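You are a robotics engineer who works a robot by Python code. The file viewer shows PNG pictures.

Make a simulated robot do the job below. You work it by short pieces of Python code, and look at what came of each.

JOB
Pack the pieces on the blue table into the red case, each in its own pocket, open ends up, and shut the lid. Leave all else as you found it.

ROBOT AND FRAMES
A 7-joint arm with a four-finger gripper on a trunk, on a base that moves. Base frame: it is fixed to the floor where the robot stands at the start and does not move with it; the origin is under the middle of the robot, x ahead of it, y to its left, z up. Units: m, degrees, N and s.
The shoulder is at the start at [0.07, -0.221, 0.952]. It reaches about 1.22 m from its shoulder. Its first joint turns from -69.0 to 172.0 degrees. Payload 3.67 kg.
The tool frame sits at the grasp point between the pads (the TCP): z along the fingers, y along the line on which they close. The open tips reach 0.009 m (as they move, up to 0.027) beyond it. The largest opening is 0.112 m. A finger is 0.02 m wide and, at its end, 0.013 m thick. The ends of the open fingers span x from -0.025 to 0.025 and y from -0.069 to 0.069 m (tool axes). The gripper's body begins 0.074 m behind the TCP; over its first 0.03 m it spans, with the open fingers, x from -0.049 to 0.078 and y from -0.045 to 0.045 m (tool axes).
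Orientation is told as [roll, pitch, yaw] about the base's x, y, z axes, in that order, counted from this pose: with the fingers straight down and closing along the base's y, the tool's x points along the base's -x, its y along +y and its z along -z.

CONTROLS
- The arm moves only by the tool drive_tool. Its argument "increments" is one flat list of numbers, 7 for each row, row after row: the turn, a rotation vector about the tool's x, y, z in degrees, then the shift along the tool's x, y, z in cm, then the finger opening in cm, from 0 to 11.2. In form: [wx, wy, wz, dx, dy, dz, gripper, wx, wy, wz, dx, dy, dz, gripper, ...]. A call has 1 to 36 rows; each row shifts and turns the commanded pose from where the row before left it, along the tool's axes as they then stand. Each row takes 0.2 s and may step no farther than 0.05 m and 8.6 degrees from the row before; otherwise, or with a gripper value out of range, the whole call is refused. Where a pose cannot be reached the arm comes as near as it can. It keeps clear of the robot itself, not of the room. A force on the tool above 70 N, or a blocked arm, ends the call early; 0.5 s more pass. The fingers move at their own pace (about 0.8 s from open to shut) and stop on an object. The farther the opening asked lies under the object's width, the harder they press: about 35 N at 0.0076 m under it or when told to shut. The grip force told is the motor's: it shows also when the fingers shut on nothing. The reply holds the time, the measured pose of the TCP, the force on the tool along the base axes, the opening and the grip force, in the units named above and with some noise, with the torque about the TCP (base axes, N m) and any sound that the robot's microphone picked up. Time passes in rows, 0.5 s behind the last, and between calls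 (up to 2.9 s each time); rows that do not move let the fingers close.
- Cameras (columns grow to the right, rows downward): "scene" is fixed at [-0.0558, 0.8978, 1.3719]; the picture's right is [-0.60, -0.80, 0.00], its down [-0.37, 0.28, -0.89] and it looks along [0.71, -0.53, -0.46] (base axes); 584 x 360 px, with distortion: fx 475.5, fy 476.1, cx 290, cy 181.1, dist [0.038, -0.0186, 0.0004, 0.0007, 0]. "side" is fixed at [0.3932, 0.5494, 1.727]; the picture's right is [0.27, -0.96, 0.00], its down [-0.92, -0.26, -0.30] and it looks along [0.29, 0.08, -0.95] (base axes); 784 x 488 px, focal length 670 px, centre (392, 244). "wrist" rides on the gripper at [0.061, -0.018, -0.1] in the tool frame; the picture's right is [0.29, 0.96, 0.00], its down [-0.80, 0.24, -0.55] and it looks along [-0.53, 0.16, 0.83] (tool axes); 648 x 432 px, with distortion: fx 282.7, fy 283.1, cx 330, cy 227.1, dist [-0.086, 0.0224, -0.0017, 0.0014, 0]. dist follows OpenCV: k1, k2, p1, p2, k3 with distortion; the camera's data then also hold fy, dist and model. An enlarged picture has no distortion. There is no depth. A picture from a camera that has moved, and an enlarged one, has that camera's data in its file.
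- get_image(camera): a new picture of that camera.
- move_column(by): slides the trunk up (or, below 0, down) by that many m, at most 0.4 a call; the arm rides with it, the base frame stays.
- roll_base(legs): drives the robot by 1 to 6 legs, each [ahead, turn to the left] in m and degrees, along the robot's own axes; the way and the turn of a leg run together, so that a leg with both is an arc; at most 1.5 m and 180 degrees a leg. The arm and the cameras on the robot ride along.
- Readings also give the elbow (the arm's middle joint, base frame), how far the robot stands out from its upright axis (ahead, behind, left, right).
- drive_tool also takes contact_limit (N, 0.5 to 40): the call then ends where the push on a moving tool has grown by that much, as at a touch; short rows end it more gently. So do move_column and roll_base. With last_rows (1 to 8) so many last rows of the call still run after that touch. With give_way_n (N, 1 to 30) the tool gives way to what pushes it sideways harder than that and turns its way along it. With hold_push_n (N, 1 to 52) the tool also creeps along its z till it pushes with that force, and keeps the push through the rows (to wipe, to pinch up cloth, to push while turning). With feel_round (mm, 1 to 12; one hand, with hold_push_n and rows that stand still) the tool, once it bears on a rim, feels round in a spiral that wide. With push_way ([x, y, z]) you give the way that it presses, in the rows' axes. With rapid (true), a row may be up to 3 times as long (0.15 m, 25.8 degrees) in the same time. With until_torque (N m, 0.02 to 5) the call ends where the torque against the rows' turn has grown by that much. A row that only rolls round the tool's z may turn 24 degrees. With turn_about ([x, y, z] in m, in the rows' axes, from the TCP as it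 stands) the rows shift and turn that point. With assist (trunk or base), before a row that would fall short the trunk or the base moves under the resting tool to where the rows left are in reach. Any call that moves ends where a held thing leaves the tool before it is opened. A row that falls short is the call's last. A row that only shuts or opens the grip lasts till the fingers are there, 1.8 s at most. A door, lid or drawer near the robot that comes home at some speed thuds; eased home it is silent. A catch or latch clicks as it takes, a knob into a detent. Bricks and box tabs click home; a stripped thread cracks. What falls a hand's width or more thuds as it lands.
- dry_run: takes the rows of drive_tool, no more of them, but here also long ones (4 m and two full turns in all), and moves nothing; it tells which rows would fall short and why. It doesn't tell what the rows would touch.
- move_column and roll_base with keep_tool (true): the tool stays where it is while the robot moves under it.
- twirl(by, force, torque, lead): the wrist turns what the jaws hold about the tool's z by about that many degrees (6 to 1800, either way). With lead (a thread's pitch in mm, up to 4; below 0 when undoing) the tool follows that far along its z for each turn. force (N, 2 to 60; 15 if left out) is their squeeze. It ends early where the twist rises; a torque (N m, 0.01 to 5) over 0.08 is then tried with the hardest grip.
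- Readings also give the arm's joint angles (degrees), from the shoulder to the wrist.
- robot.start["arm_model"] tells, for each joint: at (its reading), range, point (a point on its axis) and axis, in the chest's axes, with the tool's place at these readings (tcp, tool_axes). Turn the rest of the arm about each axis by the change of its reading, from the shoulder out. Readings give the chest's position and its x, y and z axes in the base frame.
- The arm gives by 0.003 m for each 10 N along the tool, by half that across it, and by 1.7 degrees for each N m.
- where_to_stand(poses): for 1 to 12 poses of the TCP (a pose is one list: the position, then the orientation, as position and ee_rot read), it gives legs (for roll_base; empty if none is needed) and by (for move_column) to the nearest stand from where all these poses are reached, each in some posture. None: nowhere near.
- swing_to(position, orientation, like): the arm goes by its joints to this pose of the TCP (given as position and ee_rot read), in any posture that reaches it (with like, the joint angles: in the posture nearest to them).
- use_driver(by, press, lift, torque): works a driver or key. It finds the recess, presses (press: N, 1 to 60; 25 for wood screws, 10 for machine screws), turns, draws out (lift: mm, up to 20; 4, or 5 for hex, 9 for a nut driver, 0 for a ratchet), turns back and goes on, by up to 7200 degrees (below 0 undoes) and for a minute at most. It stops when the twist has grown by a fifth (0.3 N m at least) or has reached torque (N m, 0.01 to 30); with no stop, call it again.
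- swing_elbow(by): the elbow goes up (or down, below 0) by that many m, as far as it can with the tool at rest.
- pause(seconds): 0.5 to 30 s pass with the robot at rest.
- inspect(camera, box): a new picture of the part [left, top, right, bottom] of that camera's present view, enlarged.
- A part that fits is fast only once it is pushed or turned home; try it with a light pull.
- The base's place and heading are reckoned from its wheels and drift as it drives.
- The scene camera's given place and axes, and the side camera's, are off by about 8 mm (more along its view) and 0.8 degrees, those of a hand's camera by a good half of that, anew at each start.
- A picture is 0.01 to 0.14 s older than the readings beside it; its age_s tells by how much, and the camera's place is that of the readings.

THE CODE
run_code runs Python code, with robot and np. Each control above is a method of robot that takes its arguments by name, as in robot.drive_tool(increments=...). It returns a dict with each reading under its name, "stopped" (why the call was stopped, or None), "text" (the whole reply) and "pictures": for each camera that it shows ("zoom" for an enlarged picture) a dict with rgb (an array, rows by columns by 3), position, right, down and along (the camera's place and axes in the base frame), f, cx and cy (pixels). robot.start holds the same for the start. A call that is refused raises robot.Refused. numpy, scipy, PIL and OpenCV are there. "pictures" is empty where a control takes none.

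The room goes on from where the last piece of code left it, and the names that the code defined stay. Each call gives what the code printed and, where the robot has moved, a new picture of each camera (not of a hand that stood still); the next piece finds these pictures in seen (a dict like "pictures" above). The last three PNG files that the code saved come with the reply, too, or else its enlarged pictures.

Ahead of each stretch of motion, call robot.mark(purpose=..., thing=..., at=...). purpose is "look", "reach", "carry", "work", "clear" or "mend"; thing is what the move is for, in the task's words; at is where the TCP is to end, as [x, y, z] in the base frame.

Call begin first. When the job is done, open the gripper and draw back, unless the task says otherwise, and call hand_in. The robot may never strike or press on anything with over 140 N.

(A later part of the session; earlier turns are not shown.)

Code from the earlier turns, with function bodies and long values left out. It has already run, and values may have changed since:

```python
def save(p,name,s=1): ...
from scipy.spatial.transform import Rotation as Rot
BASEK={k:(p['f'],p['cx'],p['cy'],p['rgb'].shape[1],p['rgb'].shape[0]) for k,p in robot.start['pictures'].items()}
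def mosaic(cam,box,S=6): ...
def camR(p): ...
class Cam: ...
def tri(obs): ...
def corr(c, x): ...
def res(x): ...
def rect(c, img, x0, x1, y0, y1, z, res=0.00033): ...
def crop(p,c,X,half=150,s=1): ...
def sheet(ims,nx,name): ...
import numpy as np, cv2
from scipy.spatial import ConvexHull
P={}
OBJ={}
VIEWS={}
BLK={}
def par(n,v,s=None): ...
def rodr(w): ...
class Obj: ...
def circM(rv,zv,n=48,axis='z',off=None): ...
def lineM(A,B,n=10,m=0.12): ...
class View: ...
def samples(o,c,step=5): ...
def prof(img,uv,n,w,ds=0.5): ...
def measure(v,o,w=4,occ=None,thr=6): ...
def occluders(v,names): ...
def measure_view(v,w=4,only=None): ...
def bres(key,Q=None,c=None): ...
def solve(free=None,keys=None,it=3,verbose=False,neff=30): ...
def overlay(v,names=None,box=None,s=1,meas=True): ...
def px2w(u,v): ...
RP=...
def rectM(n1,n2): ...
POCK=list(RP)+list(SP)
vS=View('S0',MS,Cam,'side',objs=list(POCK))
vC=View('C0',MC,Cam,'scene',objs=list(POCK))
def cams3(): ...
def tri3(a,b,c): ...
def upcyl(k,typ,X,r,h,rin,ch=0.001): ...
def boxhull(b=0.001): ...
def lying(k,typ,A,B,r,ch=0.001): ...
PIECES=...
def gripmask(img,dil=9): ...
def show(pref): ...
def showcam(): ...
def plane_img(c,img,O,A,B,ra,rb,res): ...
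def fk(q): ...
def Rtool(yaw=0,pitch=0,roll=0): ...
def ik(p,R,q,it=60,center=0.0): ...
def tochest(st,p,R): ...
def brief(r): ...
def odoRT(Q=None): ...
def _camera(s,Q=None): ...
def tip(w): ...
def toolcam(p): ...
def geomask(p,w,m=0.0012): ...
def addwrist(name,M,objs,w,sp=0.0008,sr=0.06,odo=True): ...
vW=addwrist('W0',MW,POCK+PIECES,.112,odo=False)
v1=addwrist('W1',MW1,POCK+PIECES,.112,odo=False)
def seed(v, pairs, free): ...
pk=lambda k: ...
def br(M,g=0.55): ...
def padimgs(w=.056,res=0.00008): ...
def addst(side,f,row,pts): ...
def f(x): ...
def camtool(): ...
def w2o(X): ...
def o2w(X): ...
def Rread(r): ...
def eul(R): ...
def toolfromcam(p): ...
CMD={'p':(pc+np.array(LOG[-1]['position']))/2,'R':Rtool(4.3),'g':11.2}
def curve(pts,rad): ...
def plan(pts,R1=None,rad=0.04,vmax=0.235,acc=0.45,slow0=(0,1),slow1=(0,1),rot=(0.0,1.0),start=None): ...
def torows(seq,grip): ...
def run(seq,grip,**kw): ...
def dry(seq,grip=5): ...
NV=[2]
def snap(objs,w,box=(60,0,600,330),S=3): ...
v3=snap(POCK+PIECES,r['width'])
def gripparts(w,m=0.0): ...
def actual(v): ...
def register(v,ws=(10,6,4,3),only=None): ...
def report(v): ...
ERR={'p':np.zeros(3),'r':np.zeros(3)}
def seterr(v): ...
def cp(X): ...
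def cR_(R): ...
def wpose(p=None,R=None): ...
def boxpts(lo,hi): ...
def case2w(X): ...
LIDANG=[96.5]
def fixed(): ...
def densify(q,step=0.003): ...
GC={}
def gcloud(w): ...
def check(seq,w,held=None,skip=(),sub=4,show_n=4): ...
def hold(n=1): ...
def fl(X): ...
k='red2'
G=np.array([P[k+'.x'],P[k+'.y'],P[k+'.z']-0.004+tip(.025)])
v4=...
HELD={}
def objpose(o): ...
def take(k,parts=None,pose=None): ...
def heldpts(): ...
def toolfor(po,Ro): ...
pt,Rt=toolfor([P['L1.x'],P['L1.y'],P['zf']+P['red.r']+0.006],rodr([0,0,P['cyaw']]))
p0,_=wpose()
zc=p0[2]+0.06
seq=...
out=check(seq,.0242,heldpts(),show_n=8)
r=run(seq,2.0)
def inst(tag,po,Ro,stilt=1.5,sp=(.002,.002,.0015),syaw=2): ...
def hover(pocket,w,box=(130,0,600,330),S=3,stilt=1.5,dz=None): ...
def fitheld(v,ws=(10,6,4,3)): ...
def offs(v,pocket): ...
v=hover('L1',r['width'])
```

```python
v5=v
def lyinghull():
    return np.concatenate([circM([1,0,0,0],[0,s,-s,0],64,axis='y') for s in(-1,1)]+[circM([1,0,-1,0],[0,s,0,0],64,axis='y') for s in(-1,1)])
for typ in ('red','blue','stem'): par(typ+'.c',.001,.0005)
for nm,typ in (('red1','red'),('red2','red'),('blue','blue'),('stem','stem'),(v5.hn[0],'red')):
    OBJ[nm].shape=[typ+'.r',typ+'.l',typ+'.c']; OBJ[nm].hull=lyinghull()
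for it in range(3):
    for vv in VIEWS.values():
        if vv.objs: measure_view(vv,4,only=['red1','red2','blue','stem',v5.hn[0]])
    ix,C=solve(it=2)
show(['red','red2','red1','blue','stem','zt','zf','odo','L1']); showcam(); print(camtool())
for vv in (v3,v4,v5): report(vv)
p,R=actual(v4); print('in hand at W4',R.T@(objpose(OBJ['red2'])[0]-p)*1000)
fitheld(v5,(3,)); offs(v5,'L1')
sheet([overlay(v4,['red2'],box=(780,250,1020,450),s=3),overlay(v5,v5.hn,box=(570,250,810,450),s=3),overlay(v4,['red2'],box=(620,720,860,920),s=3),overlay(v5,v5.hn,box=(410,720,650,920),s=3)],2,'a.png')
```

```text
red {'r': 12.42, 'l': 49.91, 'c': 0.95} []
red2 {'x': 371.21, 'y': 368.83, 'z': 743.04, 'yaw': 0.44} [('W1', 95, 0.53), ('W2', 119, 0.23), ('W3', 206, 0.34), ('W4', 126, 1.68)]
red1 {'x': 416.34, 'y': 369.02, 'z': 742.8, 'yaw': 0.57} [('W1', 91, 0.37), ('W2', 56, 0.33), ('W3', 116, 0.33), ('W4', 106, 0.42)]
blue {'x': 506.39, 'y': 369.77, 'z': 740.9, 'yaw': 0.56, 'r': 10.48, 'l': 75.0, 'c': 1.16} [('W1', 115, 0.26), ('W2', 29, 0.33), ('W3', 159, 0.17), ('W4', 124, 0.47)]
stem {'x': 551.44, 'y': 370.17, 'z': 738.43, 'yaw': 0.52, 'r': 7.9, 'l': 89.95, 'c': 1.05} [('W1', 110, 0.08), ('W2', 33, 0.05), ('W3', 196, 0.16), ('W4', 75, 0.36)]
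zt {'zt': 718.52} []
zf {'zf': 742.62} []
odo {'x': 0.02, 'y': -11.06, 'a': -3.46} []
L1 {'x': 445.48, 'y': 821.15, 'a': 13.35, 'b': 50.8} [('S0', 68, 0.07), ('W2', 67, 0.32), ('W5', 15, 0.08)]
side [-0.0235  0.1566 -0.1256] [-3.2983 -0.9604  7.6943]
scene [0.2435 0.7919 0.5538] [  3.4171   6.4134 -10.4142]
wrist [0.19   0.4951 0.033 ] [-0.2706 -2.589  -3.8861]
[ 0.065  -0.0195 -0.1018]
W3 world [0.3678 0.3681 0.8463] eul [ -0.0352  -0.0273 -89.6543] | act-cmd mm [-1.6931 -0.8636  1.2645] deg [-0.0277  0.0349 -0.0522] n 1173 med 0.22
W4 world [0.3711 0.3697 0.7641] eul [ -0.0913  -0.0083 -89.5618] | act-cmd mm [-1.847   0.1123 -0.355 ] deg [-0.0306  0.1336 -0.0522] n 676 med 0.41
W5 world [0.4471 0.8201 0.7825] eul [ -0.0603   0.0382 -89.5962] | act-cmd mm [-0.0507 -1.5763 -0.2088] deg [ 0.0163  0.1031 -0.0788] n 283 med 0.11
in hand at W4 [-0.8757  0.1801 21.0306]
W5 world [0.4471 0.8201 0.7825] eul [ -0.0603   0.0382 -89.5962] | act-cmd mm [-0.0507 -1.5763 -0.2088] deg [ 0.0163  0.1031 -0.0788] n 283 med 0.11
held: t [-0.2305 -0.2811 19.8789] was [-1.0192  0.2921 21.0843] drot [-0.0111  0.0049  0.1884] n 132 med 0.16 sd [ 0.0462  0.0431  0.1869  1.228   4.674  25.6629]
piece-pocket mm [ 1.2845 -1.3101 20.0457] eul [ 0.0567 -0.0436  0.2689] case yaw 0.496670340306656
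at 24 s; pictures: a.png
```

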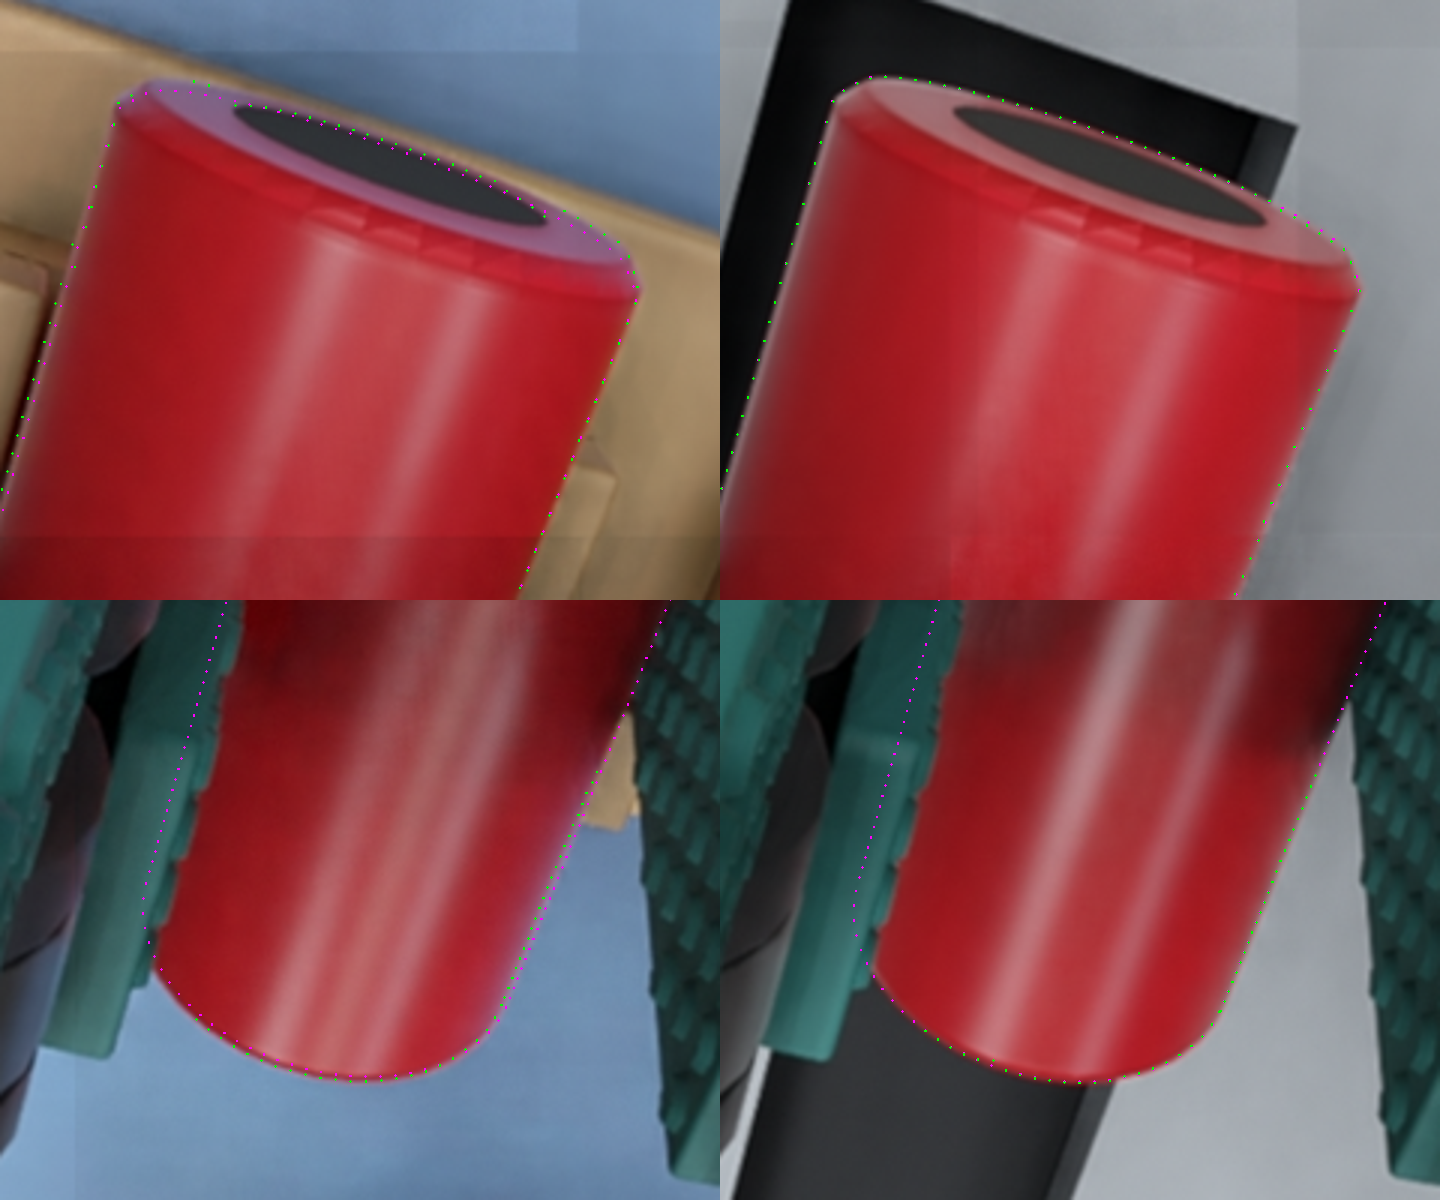

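```python
BLK.pop(('W4','red2')); v4.objs=[k for k in v4.objs if k!='red2']; 
ix,C=solve(it=2); fitheld(v5,(3,)); offs(v5,'L1')
def adopt(v): seterr(v); HELD['t'],HELD['R']=v.ht,v.hR
adopt(v5)
def lin(p1,R1,n,p0=None,R0_=None):
    p0=CMD['p'] if p0 is None else p0; R0_=CMD['R'] if R0_ is None else R0_
    rv=Rot.from_matrix(R0_.T@R1).as_rotvec()
    return [(p0+(p1-p0)*k/n,R0_@rodr(rv*k/n),0) for k in range(1,n+1)]
pt,Rt=toolfor([P['L1.x'],P['L1.y'],P['zf']+P['red.r']+0.001],rodr([0,0,P['cyaw']]))
Rt=Rtool(eul(Rt)[2]); pt=np.array([P['L1.x'],P['L1.y'],P['zf']+P['red.r']+0.001])-Rt@HELD['t']
print((cp(pt)-CMD['p'])*1000,eul(cR_(Rt))-eul(CMD['R']))
r=run(lin(cp(pt),cR_(Rt),2),2.0)
v6=hover('L1',r['width'],box=(200,20,600,300)); offs(v6,'L1'); overlay(v6).save('a.png')
```

```text
W5 world [0.4471 0.8201 0.7825] eul [ -0.0596   0.0392 -89.599 ] | act-cmd mm [-0.0367 -1.5736 -0.2275] deg [ 0.0173  0.1024 -0.0721] n 283 med 0.1
held: t [-0.1875 -0.2955 19.8565] was [-1.0192  0.2921 21.0843] drot [-0.0036 -0.1     0.2196] n 132 med 0.15 sd [ 0.0462  0.0431  0.1869  1.2379  4.7054 25.6721]
piece-pocket mm [ 1.2725 -1.2654 20.0775] eul [-0.0472 -0.0368  0.2351] case yaw 0.4889751252318681
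[-1.2988  1.2755 -6.6495] [ 0.0595 -0.0397  0.2538]
t 25.2 pos [0.4452, 0.8335, 0.7768] rot [-0.1, 0.1, -89.4] F [-0.2, 0.2, -0.6] M [-0.01, -0.01, 0.0] w 0.0242 gf 17.0 stopped None
  rows 2 read-cmd mm [ 0.5479 -0.2866  0.6912] deg [ 0.1162  0.2037 -0.3345] q [87.7, -0.6, 73.6, 95.7, 86.1, 73.8, 10.8] elbow [0.5007, 0.3764, 1.1325]
W6 camread-cmd mm [-2.1676 -0.4437  0.4741] deg [-0.0061  0.232  -0.3601]
W6 world [0.4456 0.822  0.7764] eul [ -0.094   -0.0128 -89.6169] | act-cmd mm [-0.2684 -0.956   0.2512] deg [ 0.0035  0.1962 -0.3439] n 251 med 0.13
held: t [-0.1642 -0.3336 19.8227] was [-0.1875 -0.2955 19.8565] drot [-0.1416  0.0103  0.0403] n 131 med 0.21 sd [ 0.0474  0.0423  0.195   1.2797  4.9101 25.6162]
piece-pocket mm [-0.301   0.6381 13.941 ] eul [-0.0887 -0.1441  0.1769] case yaw 0.4889751252318681
at 25 s; pictures: scene, wrist, side, a.png
```

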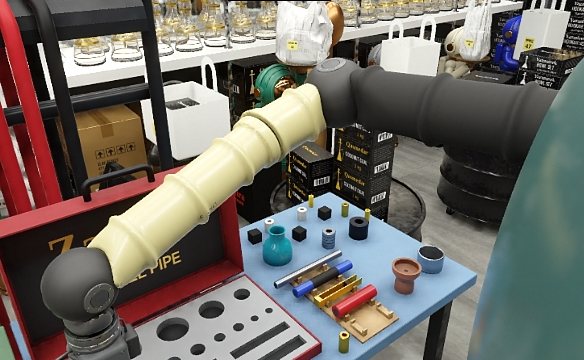

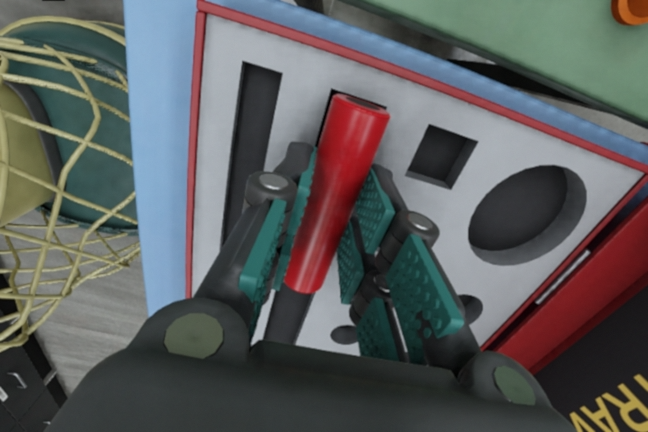

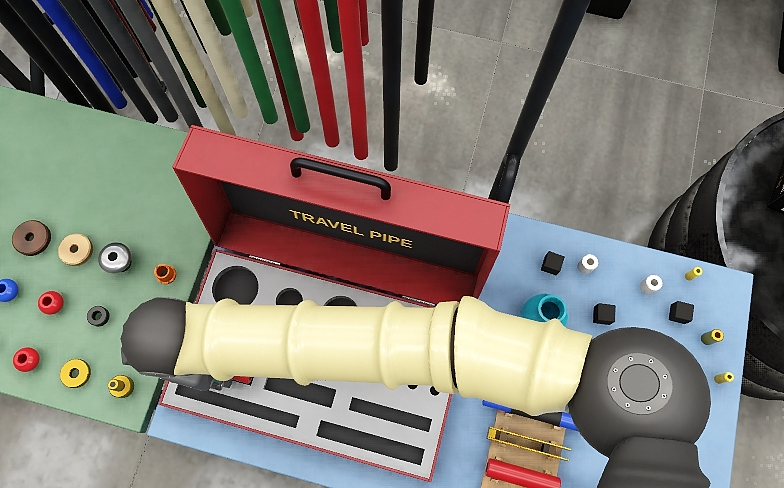

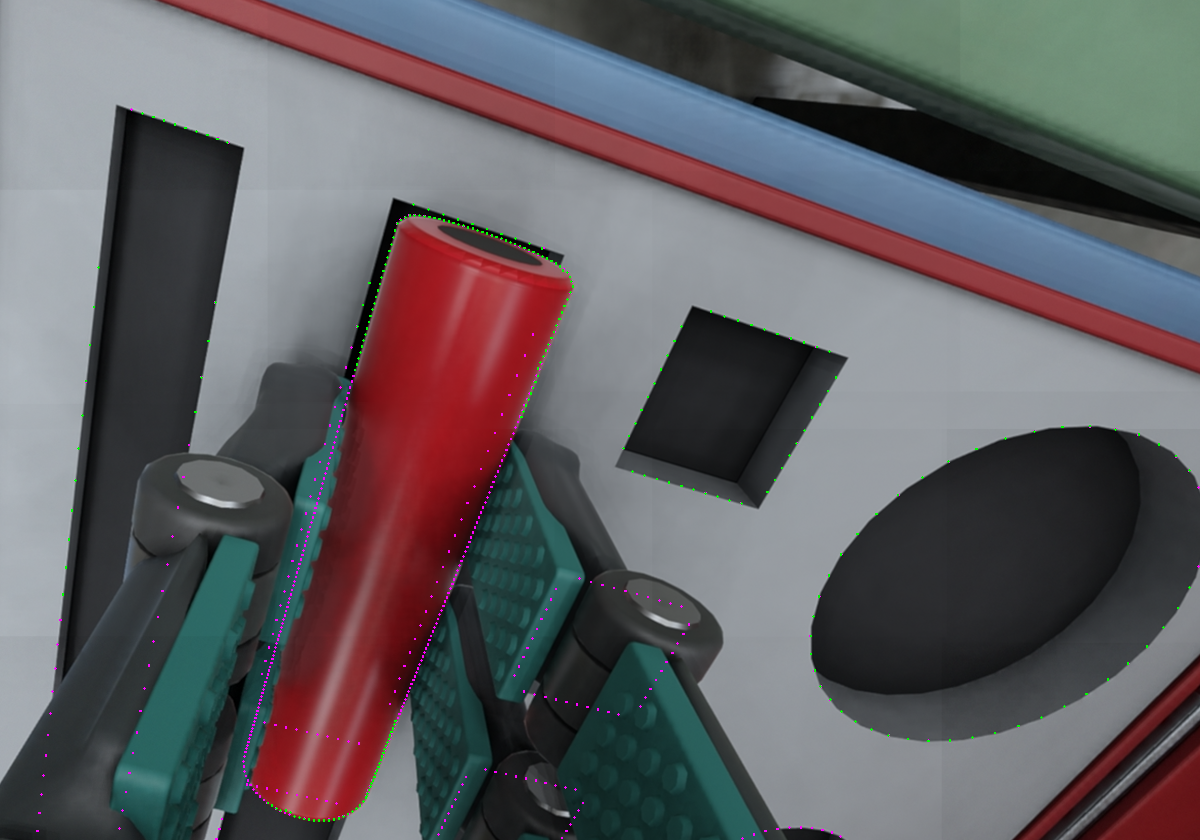

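```python
ERRS=[]
def noteerr(v):
    p,R=actual(v); ERRS.append(v)
for vv in (v3,v4,v5,v6): noteerr(vv)
def errat(X,L=0.12):
    # kernel-weighted (actual - commanded) near world point X
    A=[];W=[]
    for vv in ERRS:
        p,R=actual(vv); A.append(np.r_[w2o(p)-vv.cmd[0],Rot.from_matrix(odoRT()[0].T@R@vv.cmd[1].T).as_rotvec()]); W.append(1/(1+(np.linalg.norm(p-X)/L)**4))
    e=np.average(A,axis=0,weights=W); return e[:3],e[3:]
adopt(v6)
p,R=wpose(); po=p+R@HELD['t']
d=np.array([0.8*(P['L1.x']-po[0]),0.8*(P['L1.y']-po[1]),P['zf']+0.0008+tip(.0242)-p[2]]); print(d*1000)
p1=CMD['p']+odoRT()[0].T@d
seq=[(np.r_[p1[:2],CMD['p'][2]+d[2]*0.25],CMD['R'],0),(np.r_[p1[:2],CMD['p'][2]+d[2]*0.7],CMD['R'],0),(p1,CMD['R'],0)]
r=run(seq,2.0,contact_limit=4)
v7=hover('L1',r['width'],box=(200,20,600,300)); offs(v7,'L1'); overlay(v7).save('a.png')
```

```text
[ 0.2408 -0.5105 -6.3614]
t 26.5 pos [0.4448, 0.8332, 0.772] rot [-0.1, 0.0, -89.4] F [-1.5, 0.6, 0.5] M [0.01, -0.01, 0.01] w 0.0242 gf 17.4 stopped stopped in row 3: the force on the tool changed by as much as was asked; the commanded pose now lies on the row's line, as far along as the tool got
  rows 3 read-cmd mm [-0.0947 -0.077   2.2527] deg [ 0.0162  0.2024 -0.3346] q [87.4, -0.7, 73.2, 95.4, 85.8, 73.6, 10.8] elbow [0.4974, 0.3776, 1.1306]
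time: 26.5
position: [0.4448, 0.8332, 0.772]
ee_rot: [-0.1, 0.0, -89.4]
contact_force: [-1.5, 0.6, 0.5]
moment: [0.01, -0.01, 0.01]
width: 0.0242
gripper_force: 17.4
joint angles: [87.4, -0.7, 73.2, 95.4, 85.8, 73.6, 10.8]
elbow: [0.4974, 0.3776, 1.1306]
joints allow a turn about the tool's z of: [160.0, -180.0]
trunk travel left (down, up): [-0.613, 0.227]
robot x, y, heading: [-0.1011, 0.5144, 4.4]
stands out: [0.663, 0.28, 0.369, 0.3]
chest position: [-0.101, 0.5112, 1.1645]
chest axes: [[0.9973, 0.0738, -0.0001], [-0.0738, 0.9973, 0.0001], [0.0001, -0.0001, 1.0]]
stopped in row 3: the force on the tool changed by as much as was asked; the commanded pose now lies on the row's line, as far along as the tool got
W7 camread-cmd mm [-1.1921 -0.9635  0.7362] deg [-0.0638  0.1115 -0.4465]
W7 world [0.446  0.8219 0.7712] eul [ -0.0352  -0.0531 -89.6064] | act-cmd mm [-0.1242 -0.5266  1.455 ] deg [-0.036   0.1369 -0.3335] n 240 med 0.21
held: t [-0.0325 -0.3873 19.8145] was [-0.1642 -0.3336 19.8227] drot [ 0.0098 -0.1804  0.0725] n 131 med 0.46 sd [ 0.0505  0.0509  0.1902  1.2693  4.8604 25.6277]
piece-pocket mm [0.0513 0.6741 8.7912] eul [-0.3093 -0.1941  0.1157] case yaw 0.4889751252318681
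at 27 s; pictures: scene, wrist, side, a.png
```

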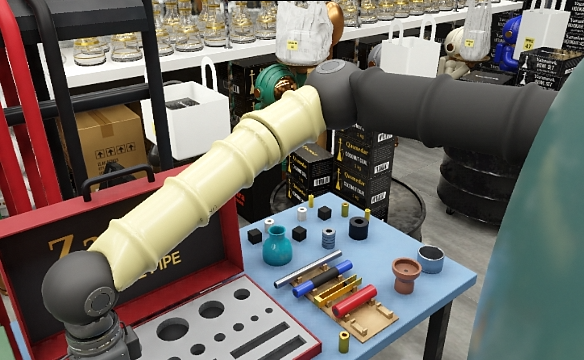

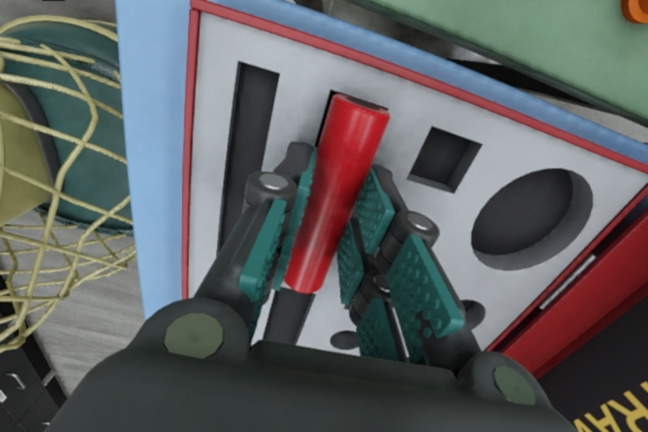

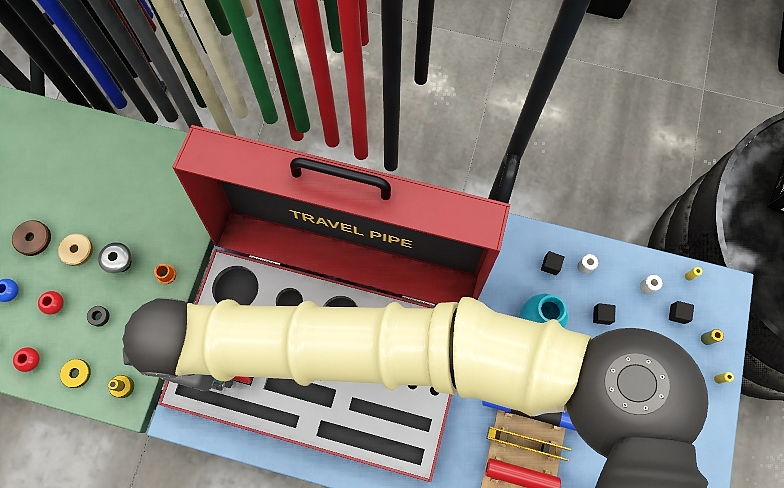

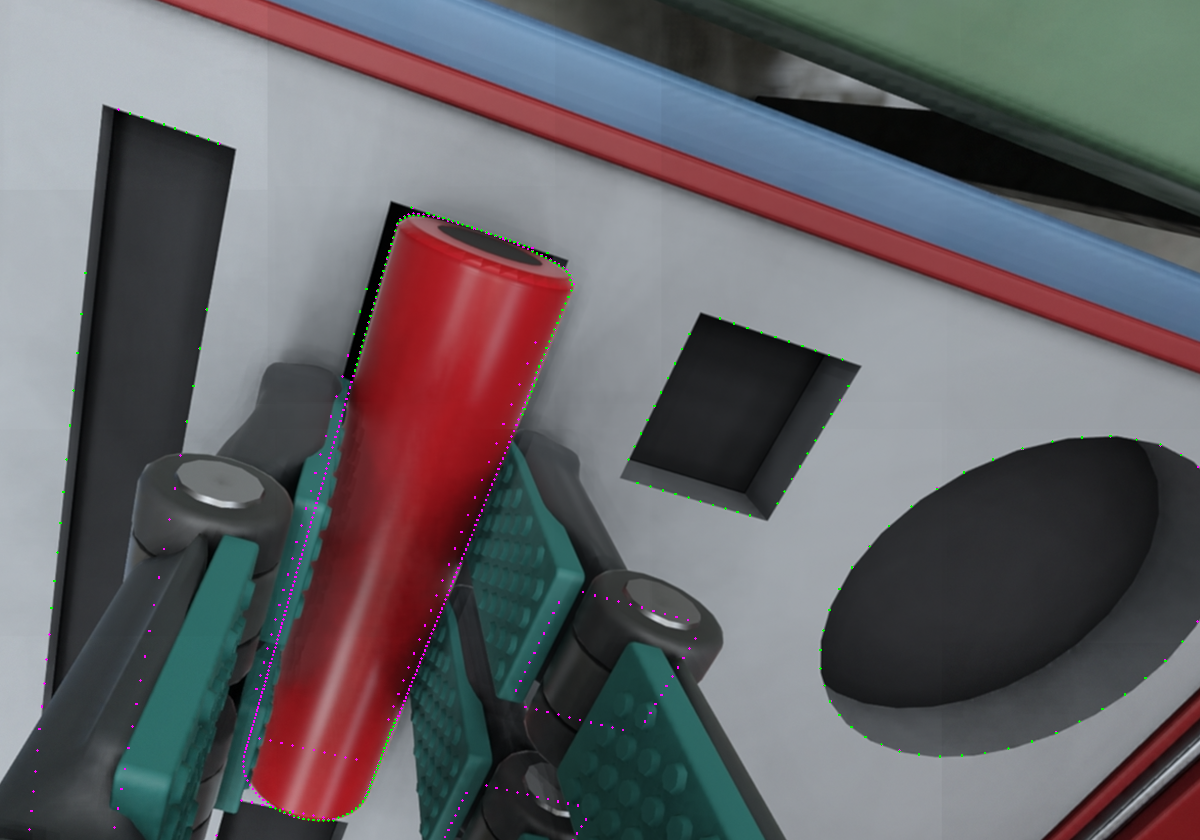

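```python
CMD['p'][2]+=0.0012
DEPTH={**{k:.016 for k in RP},'S1':.011,'S2':.011,'S3':.011,'L1':.010,'L2':.010,'L3':.007,'L4':.006,'L5':.008}
PLACED={}
def placed(pocket,zoff):
    tag=HELD['k']+'+'; names=[]
    for n,val in (('x',P[pocket+'.x']),('y',P[pocket+'.y']),('z',P['zf']-DEPTH[pocket]+zoff),('yaw',P['cyaw']),('ta',0),('tb',0)): par(f'{tag}.{n}',val,.002 if len(n)==1 else .03)
    for q in HELD['parts']:
        o=OBJ[q]; nm=tag if q==HELD['parts'][0] else tag+q
        Obj(nm,tuple(f'{tag}.{n}' for n in('x','y','z','yaw')),o.shape,o.curves,o.hull,o.kind,tilt=(f'{tag}.ta',f'{tag}.tb')); PIECES.append(nm); names.append(nm)
    PLACED[HELD['k']]=(pocket,names); HELD.clear()
def cpe(X):
    e,er=errat(X); return w2o(X)-e
def cRe(R,X):
    e,er=errat(X); return rodr(-er)@odoRT()[0].T@R
def fetch_plan(G,yaw,zc,via=(),up=0.02,down=0.03,rad=None):
    p0,_=wpose(); pts=[CMD['p']+[0,0,zc-p0[2]]]+[cp(np.r_[a[:2],a[2] if len(a)>2 else zc]) for a in via]+[cpe(G)+[0,0,zc-G[2]],cpe(G)]
    rad=rad or [(max(zc-p0[2]-up,.01),.07)]+[.08]*len(via)+[(.07,max(zc-G[2]-down,.01))]
    return plan(pts,cRe(Rtool(yaw),G),rad=rad,slow0=(.008,.06),slow1=(.025,.06),rot=(-.03,-.05))
def fetch_run(seq,wrel,wpre,wgrip,thing,G,last):
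    # release in place, then one flowing path to the grasp
    robot.mark(purpose='clear',thing=last,at=fl(seq[2][0]))
    r=run(hold(1),wrel)
    robot.mark(purpose='reach',thing=thing,at=fl(seq[-1][0]))
    g=[wrel if s[2]<0.05 else wpre for s in seq]
    r=run(seq+[seq[-1]]*2,g+[wpre,wgrip],)
    ERR['p'],ERR['r']=errat(G)
    return r
def widths(seq,wrel,wpre): return [(wrel if s[2]<0.05 else wpre)/100 for s in seq]
placed('L1',P['red.r'])
k='red1'; G=np.array([P[k+'.x'],P[k+'.y'],P[k+'.z']-0.003+tip(.025)])
seq=fetch_plan(G,-90+np.degrees(P[k+'.yaw']),0.83); out=check(seq,widths(seq,3.4,3.4),show_n=8)
print(np.array([s[0] for s in seq]))
```

```text
clearance mm: [('hand-red1', 3.0, 16), ('hand-foam', 3.7, 0), ('hand-blocks-1', 3.8, 16), ('hand-red2+', 4.3, 0), ('hand-blocks1', 4.9, 16), ('hand-tongs', 6.5, 16), ('hand-rack', 17.0, 16)] rows 17
[[0.4449 0.8333 0.7783]
 [0.4449 0.8327 0.7977]
 [0.444  0.8182 0.8186]
 [0.4419 0.7817 0.829 ]
 [0.4393 0.7372 0.8297]
 [0.4367 0.6926 0.8297]
 [0.4341 0.648  0.8297]
 [0.4315 0.6035 0.8297]
 [0.4289 0.5589 0.8297]
 [0.4263 0.5143 0.8297]
 [0.4238 0.4698 0.8297]
 [0.4212 0.4253 0.8284]
 [0.4192 0.3915 0.8177]
 [0.4185 0.3802 0.7983]
 [0.4185 0.3801 0.7848]
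 [0.4185 0.3801 0.7734]
 [0.4185 0.3801 0.766 ]]
at 27 s; pictures: none, as the robot has not moved
```

```python
r=fetch_run(seq,3.4,3.4,2.0,'second red tube',G,'first red tube')
def sidecheck(k,cam='side',half=0.075,S=6):
    pocket,names=PLACED[k]; base=VIEWS['S0' if cam=='side' else 'C0'].camera(); f0,cx0,cy0,W,H=BASEK[cam]
    q=(np.array(pk(pocket))-base.t)@base.R; u,v_=cx0+f0*q[0]/q[2],cy0+f0*q[1]/q[2]; h=f0*half/q[2]
    z=robot.inspect(camera=cam,box=[float(max(u-h,0)),float(max(v_-h*.62,0)),float(min(u+h,W)),float(min(v_+h*.62,H))])['pictures']['zoom']
    NV[0]+=1; vv=View(f'{cam[:2]}{NV[0]}',z,Cam,cam,objs=[pocket]+names); VIEWS.pop(vv.name)
    return vv
vv=sidecheck('red2'); overlay(vv,meas=False,s=1.5).save('a.png')
```

```text
t 27.8 pos [0.4432, 0.8323, 0.7707] rot [-0.1, -0.1, -88.9] F [0.1, 0.1, 0.6] M [0.0, 0.01, 0.02] w 0.034 gf 0.0 stopped None
  rows 1 read-cmd mm [-1.6947 -0.977  -0.2473] deg [-0.0846  0.2007  0.1652] q [87.5, -0.7, 73.2, 95.6, 85.8, 73.5, 10.4] elbow [0.4974, 0.3776, 1.1306]
t 32.2 pos [0.4178, 0.38, 0.7656] rot [0.1, -0.1, -88.8] F [-0.7, 0.1, 0.5] M [0.06, -0.01, 0.05] w 0.0244 gf 17.6 stopped None
  rows 19 read-cmd mm [-0.736  -0.1061 -0.4475] deg [-0.1291 -0.0081  0.3677] q [92.7, 51.0, 60.6, 131.8, 72.1, 68.9, -3.1] elbow [0.3654, -0.0602, 1.1742]
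at 32 s; pictures: scene, wrist, side, a.png
```

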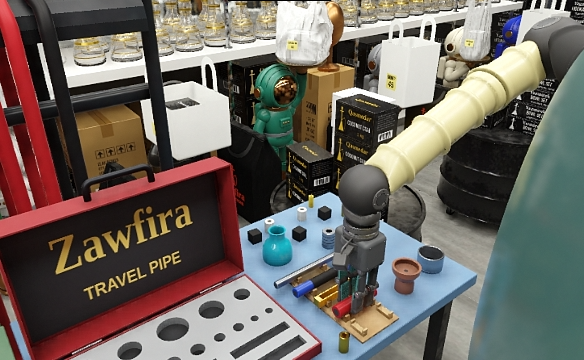

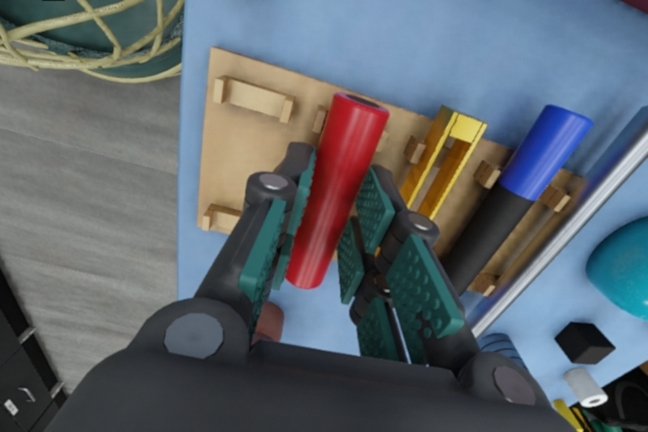

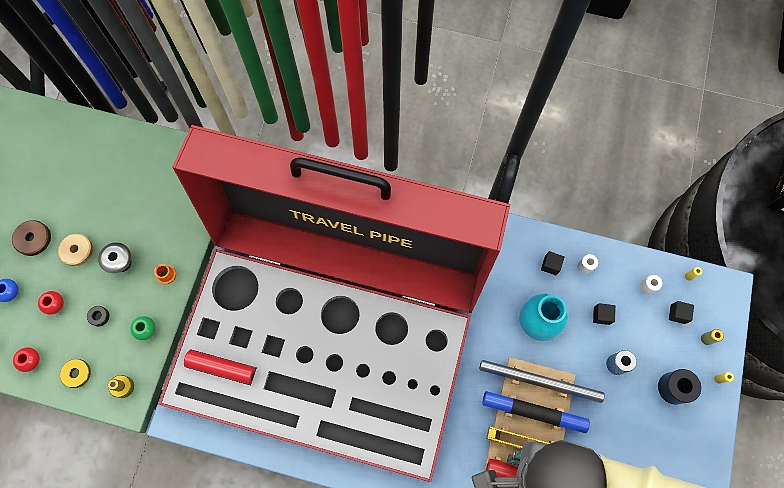

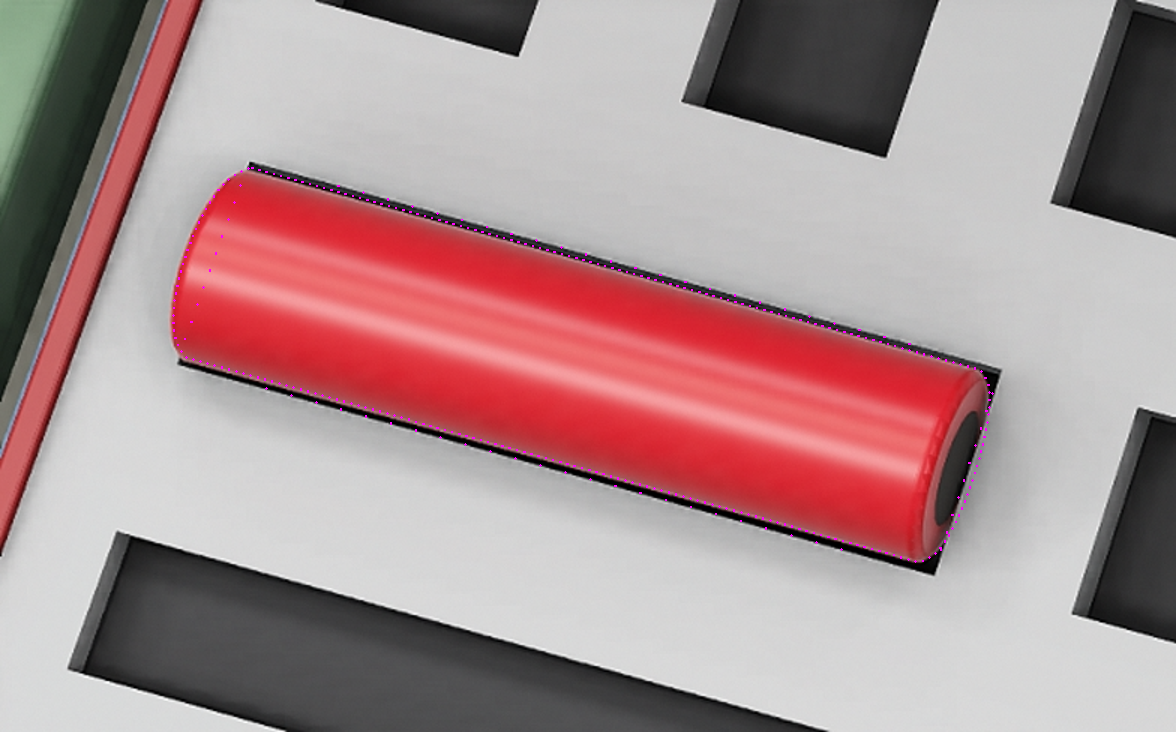

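```python
def grasped(k,w,parts=None,box=(150,0,640,345),stilt=1.0,reg=True):
    parts=parts or [k]
    v=snap(POCK+[q for q in PIECES],w,box)
    others=[q for q in v.objs if q not in parts]
    e,er=errat(wpose()[0])
    register(v,only=others); take(k,parts,actual(v))
    p,R=actual(v); v.hn=inst(f'{k}@{v.name}',p+R@HELD['t'],R@HELD['R'],stilt); v.objs=others+v.hn
    fitheld(v); adopt(v); noteerr(v); return v
def carry_plan(pocket,zb,zc,via=(),zoff=0,up=.02,down=.012,dxy=(0,0),yaw=None):
    # zb: height of the piece's bottom over the foam; zoff: piece origin above its bottom
    po=np.array([P[pocket+'.x']+dxy[0],P[pocket+'.y']+dxy[1],P['zf']+zb+zoff])
    if yaw is None: yaw=eul(toolfor(po,rodr([0,0,P['cyaw']]))[1])[2]
    Rt=Rtool(yaw); pt=po-Rt@HELD['t']; p0,_=wpose()
    pts=[CMD['p']+[0,0,zc-p0[2]]]+[cp(np.r_[a[:2],a[2] if len(a)>2 else zc]) for a in via]+[cpe(pt)+[0,0,zc-pt[2]],cpe(pt)]
    rad=[(max(zc-p0[2]-up,.01),.06)]+[.08]*len(via)+[(.06,max(zc-pt[2]-down,.008))]
    return plan(pts,cRe(Rt,pt),rad=rad,slow0=(.012,.06),slow1=(.012,.045),rot=(-.04,-.03)),pt
def carry_run(seq,pt,thing,pocket,g=None):
    robot.mark(purpose='carry',thing=thing,at=fl(seq[-1][0]-[0,0,.003+DEPTH[pocket]*.85]))
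    r=run(seq,CMD['g'] if g is None else g); ERR['p'],ERR['r']=errat(pt); return r
v8=grasped('red1',r['width']); overlay(v8).save('b.png')
seq,pt=carry_plan('L2',0.003,0.815,zoff=P['red.r']); out=check(seq,r['width'],heldpts(),skip=('blocks1','blocks-1'),show_n=6)
if out[0][1][0]>0.002:
    r=carry_run(seq,pt,'second red tube to its pocket','L2')
    v=hover('L2',r['width']); offs(v,'L2'); overlay(v).save('a.png')
```

```text
W9 camread-cmd mm [-1.5156 -0.4272 -2.1489] deg [-0.2429 -0.1248  0.2403]
in hand mm [ 0.5193 -0.2166 22.7345]
W9 world [0.4165 0.3686 0.7655] eul [  0.1562  -0.2508 -89.1326] | act-cmd mm [-1.613  -0.7351 -0.5237] deg [-0.2789 -0.0667  0.2428] n 702 med 0.31
held: t [ 0.2184 -0.2605 22.6226] was [ 0.5193 -0.2166 22.7345] drot [ 0.0509 -0.3034  0.0278] n 133 med 0.25 sd [ 0.05    0.049   0.1915  1.3587  4.8735 17.3096]
clearance mm: [('held-foam', 2.2, 12), ('held-rack', 9.6, 0), ('hand-foam', 10.7, 12), ('hand-tongs', 12.6, 1), ('held-table', 13.6, 0), ('hand-rack', 18.1, 0)] rows 13
t 35.1 pos [0.4461, 0.7147, 0.7805] rot [0.2, -0.3, -89.0] F [-0.3, -0.2, -0.7] M [0.04, -0.06, -0.01] w 0.0244 gf 17.4 stopped None
  rows 13 read-cmd mm [-0.1529  1.5587 -0.1357] deg [-0.2912 -0.0623 -0.2246] q [89.2, 11.8, 71.1, 108.5, 82.9, 72.5, 11.1] elbow [0.5078, 0.2617, 1.1524]
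W10 camread-cmd mm [-0.7782 -0.9824 -0.0915] deg [-0.349  -0.0574 -0.0708]
W10 world [0.4469 0.7018 0.7804] eul [  0.2133  -0.346  -89.1245] | act-cmd mm [-0.1509 -0.45   -0.2612] deg [-0.3368 -0.0768 -0.1414] n 315 med 0.13
held: t [ 0.4025 -0.3475 22.1218] was [ 0.2184 -0.2605 22.6226] drot [-0.0031  0.3922 -0.0747] n 133 med 0.17 sd [ 0.0492  0.0432  0.2008  1.3213  5.0535 25.6758]
piece-pocket mm [ 0.0651  0.8362 15.6525] eul [-0.0065 -0.0093  0.6181] case yaw 0.4889751252318681
at 35 s; pictures: scene, wrist, side, b.png, a.png
```

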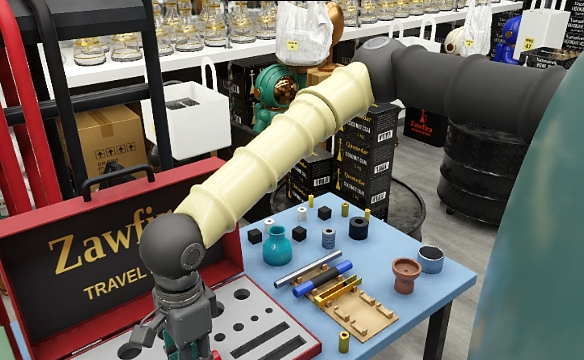

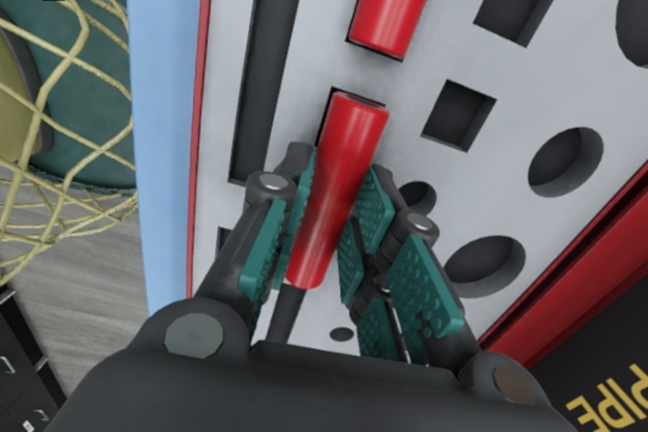

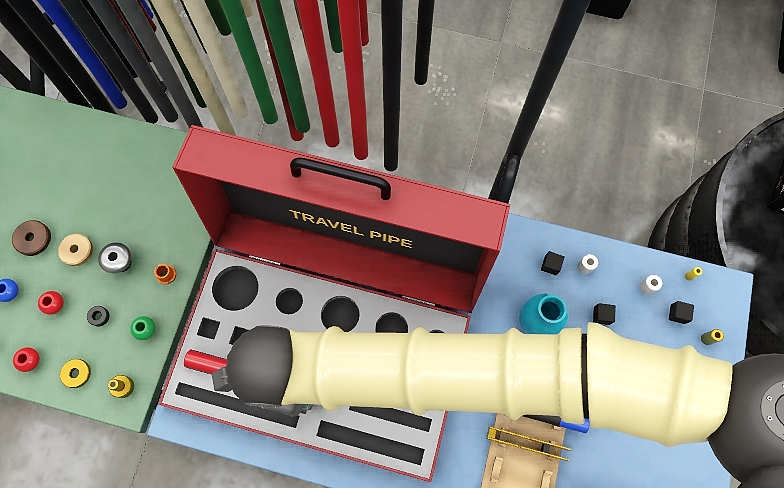

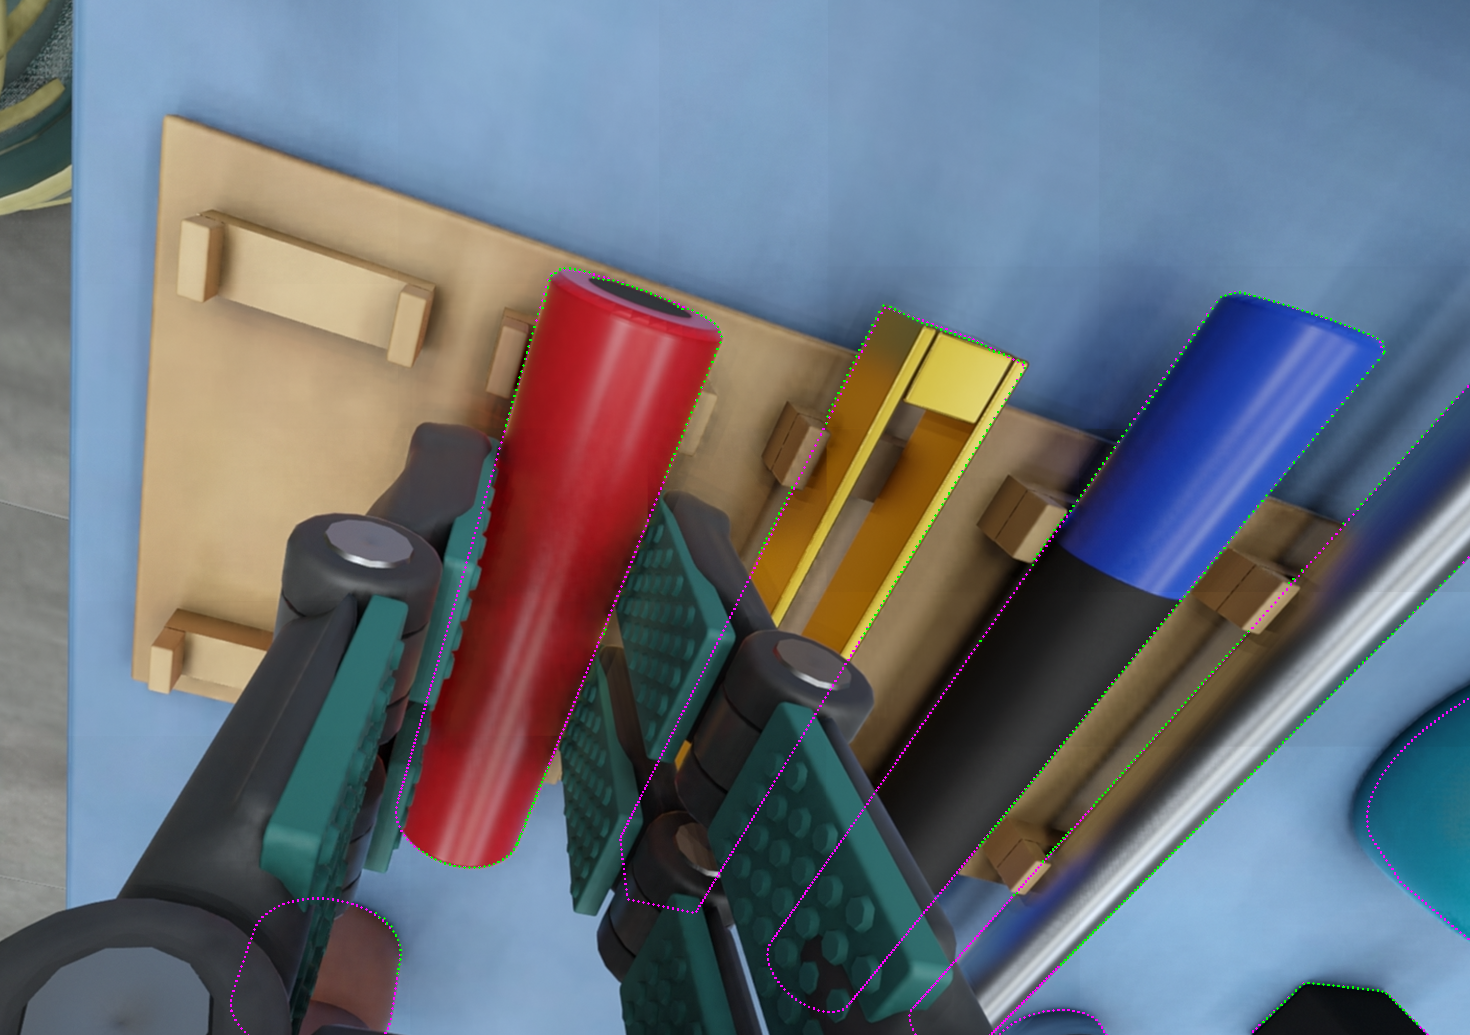

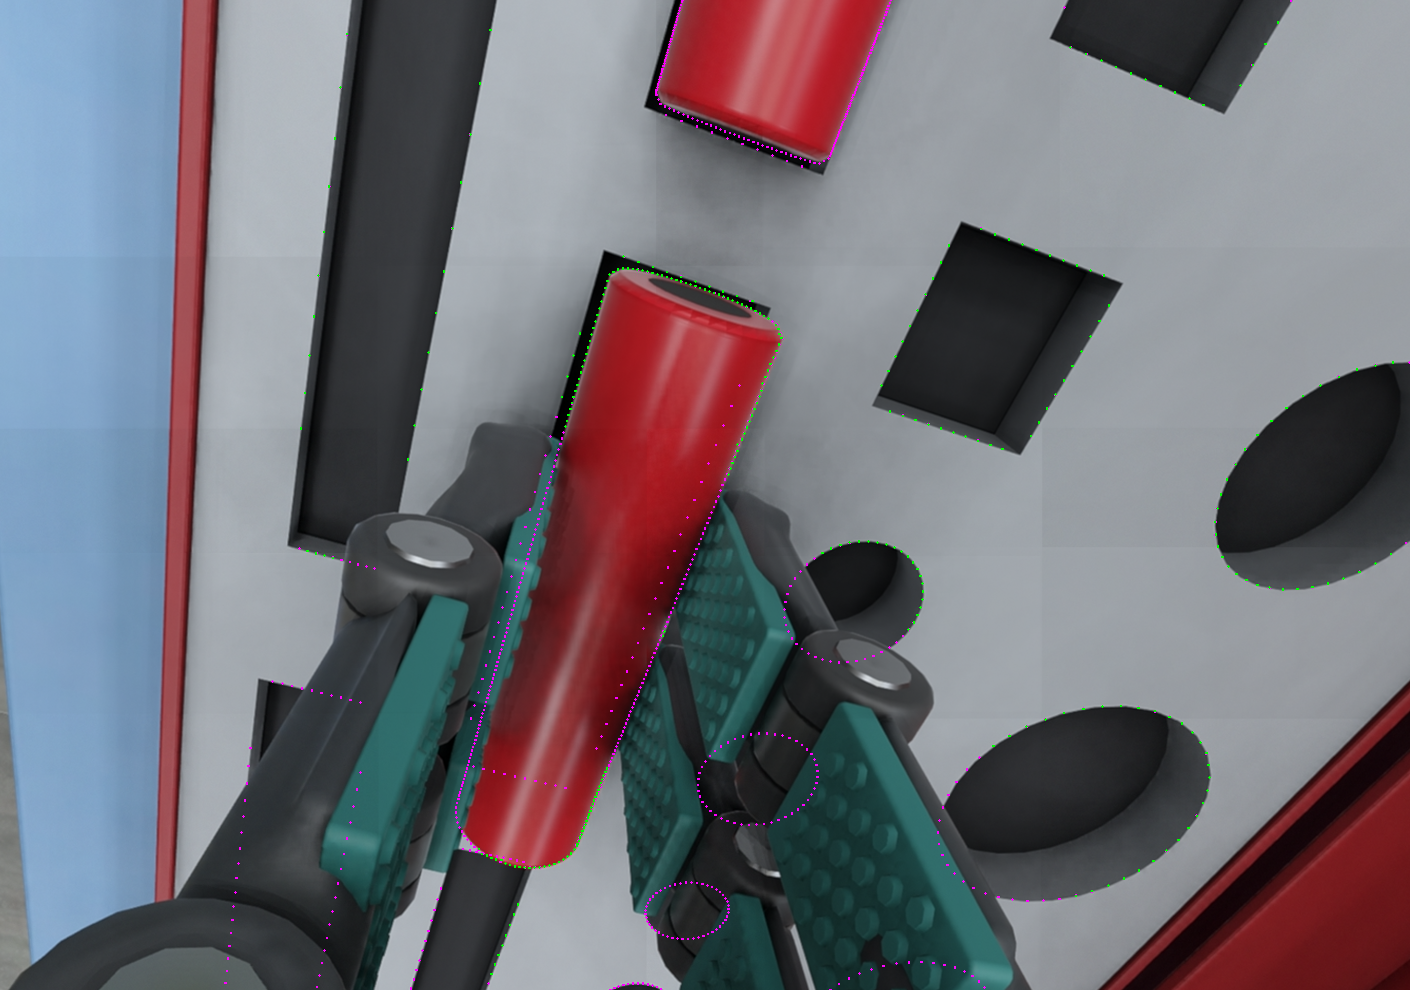

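```python
def errat(X,L=0.15):
    A=[];W=[];W2=[];n=len(ERRS)
    for i,vv in enumerate(ERRS):
        p,R=actual(vv); A.append(np.r_[w2o(p)-vv.cmd[0],Rot.from_matrix(odoRT()[0].T@R@vv.cmd[1].T).as_rotvec()]); k=1/(1+(np.linalg.norm(p-X)/L)**4)
        W.append(k*0.8**(n-i)); W2.append((k+.15)*0.55**(n-i))
    A=np.array(A); return np.average(A[:,:3],axis=0,weights=W),np.average(A[:,3:],axis=0,weights=W2)
def insert(v,pocket,w,zbot=None,ztip=0.0018,zoff=0,limit=6,bias=(0,0),gain=1.0,dyaw=0):
    adopt(v); noteerr(v); p,R=wpose(); Ro=R@HELD['R']; pb=p+R@HELD['t']-Ro[:,2]*zoff
    gap=pb[2]-P['zf']; dz=P['zf']+ztip+tip(w)-p[2]
    if zbot is not None: dz=max(dz,zbot-gap)
    d=odoRT()[0].T@np.array([gain*(P[pocket+'.x']-pb[0])+bias[0],gain*(P[pocket+'.y']-pb[1])+bias[1],0])
    print('gap',round(gap*1000,2),'shift',d[:2]*1000,'dz',round(dz*1000,2),'bottom ends at',round((gap+dz)*1000,2))
    R1=rodr([0,0,np.radians(dyaw)])@CMD['R']
    z1=-max(min(gap-0.0015,.003),0.0005); n=int(np.ceil((z1-dz)/0.004))
    seq=[(CMD['p']+d+[0,0,z],R1,0) for z in np.linspace(z1,dz,n+1)]
    r=run(seq,CMD['g'],contact_limit=limit); r['zb']=gap+dz
    return r
r=insert(v,'L2',r['width'],zoff=P['red.r'],bias=(0,-0.0001))
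v=hover('L2',r['width'],box=(200,20,600,300)); offs(v,'L2'); overlay(v).save('a.png')
```

```text
gap 3.22 shift [-0.0637 -0.935 ] dz -9.37 bottom ends at -6.15
t 36.1 pos [0.4454, 0.7129, 0.7714] rot [0.1, -0.2, -89.0] F [0.7, 0.0, 0.1] M [0.02, -0.03, -0.01] w 0.0244 gf 16.9 stopped None
  rows 3 read-cmd mm [-0.7892  0.6938  0.1344] deg [-0.1931  0.0396 -0.2249] q [88.7, 11.7, 70.6, 108.2, 82.3, 72.0, 11.2] elbow [0.503, 0.2619, 1.1494]
W11 camread-cmd mm [-0.768  -0.7968  0.0017] deg [-0.4066  0.0564 -0.2168]
W11 world [0.4465 0.701  0.7714] eul [  0.179   -0.3279 -89.1496] | act-cmd mm [-0.4475 -0.3866  0.1046] deg [-0.3195 -0.042  -0.1666] n 305 med 0.16
held: t [ 0.376  -0.3355 22.5854] was [ 0.4025 -0.3475 22.1218] drot [-0.2412 -0.5032  0.0596] n 134 med 0.25 sd [ 0.0492  0.045   0.1957  1.3803  5.0406 25.6411]
piece-pocket mm [-0.2978 -0.0562  6.1852] eul [-0.4904 -0.219   0.5339] case yaw 0.4889751252318681
at 36 s; pictures: scene, wrist, side, a.png
```

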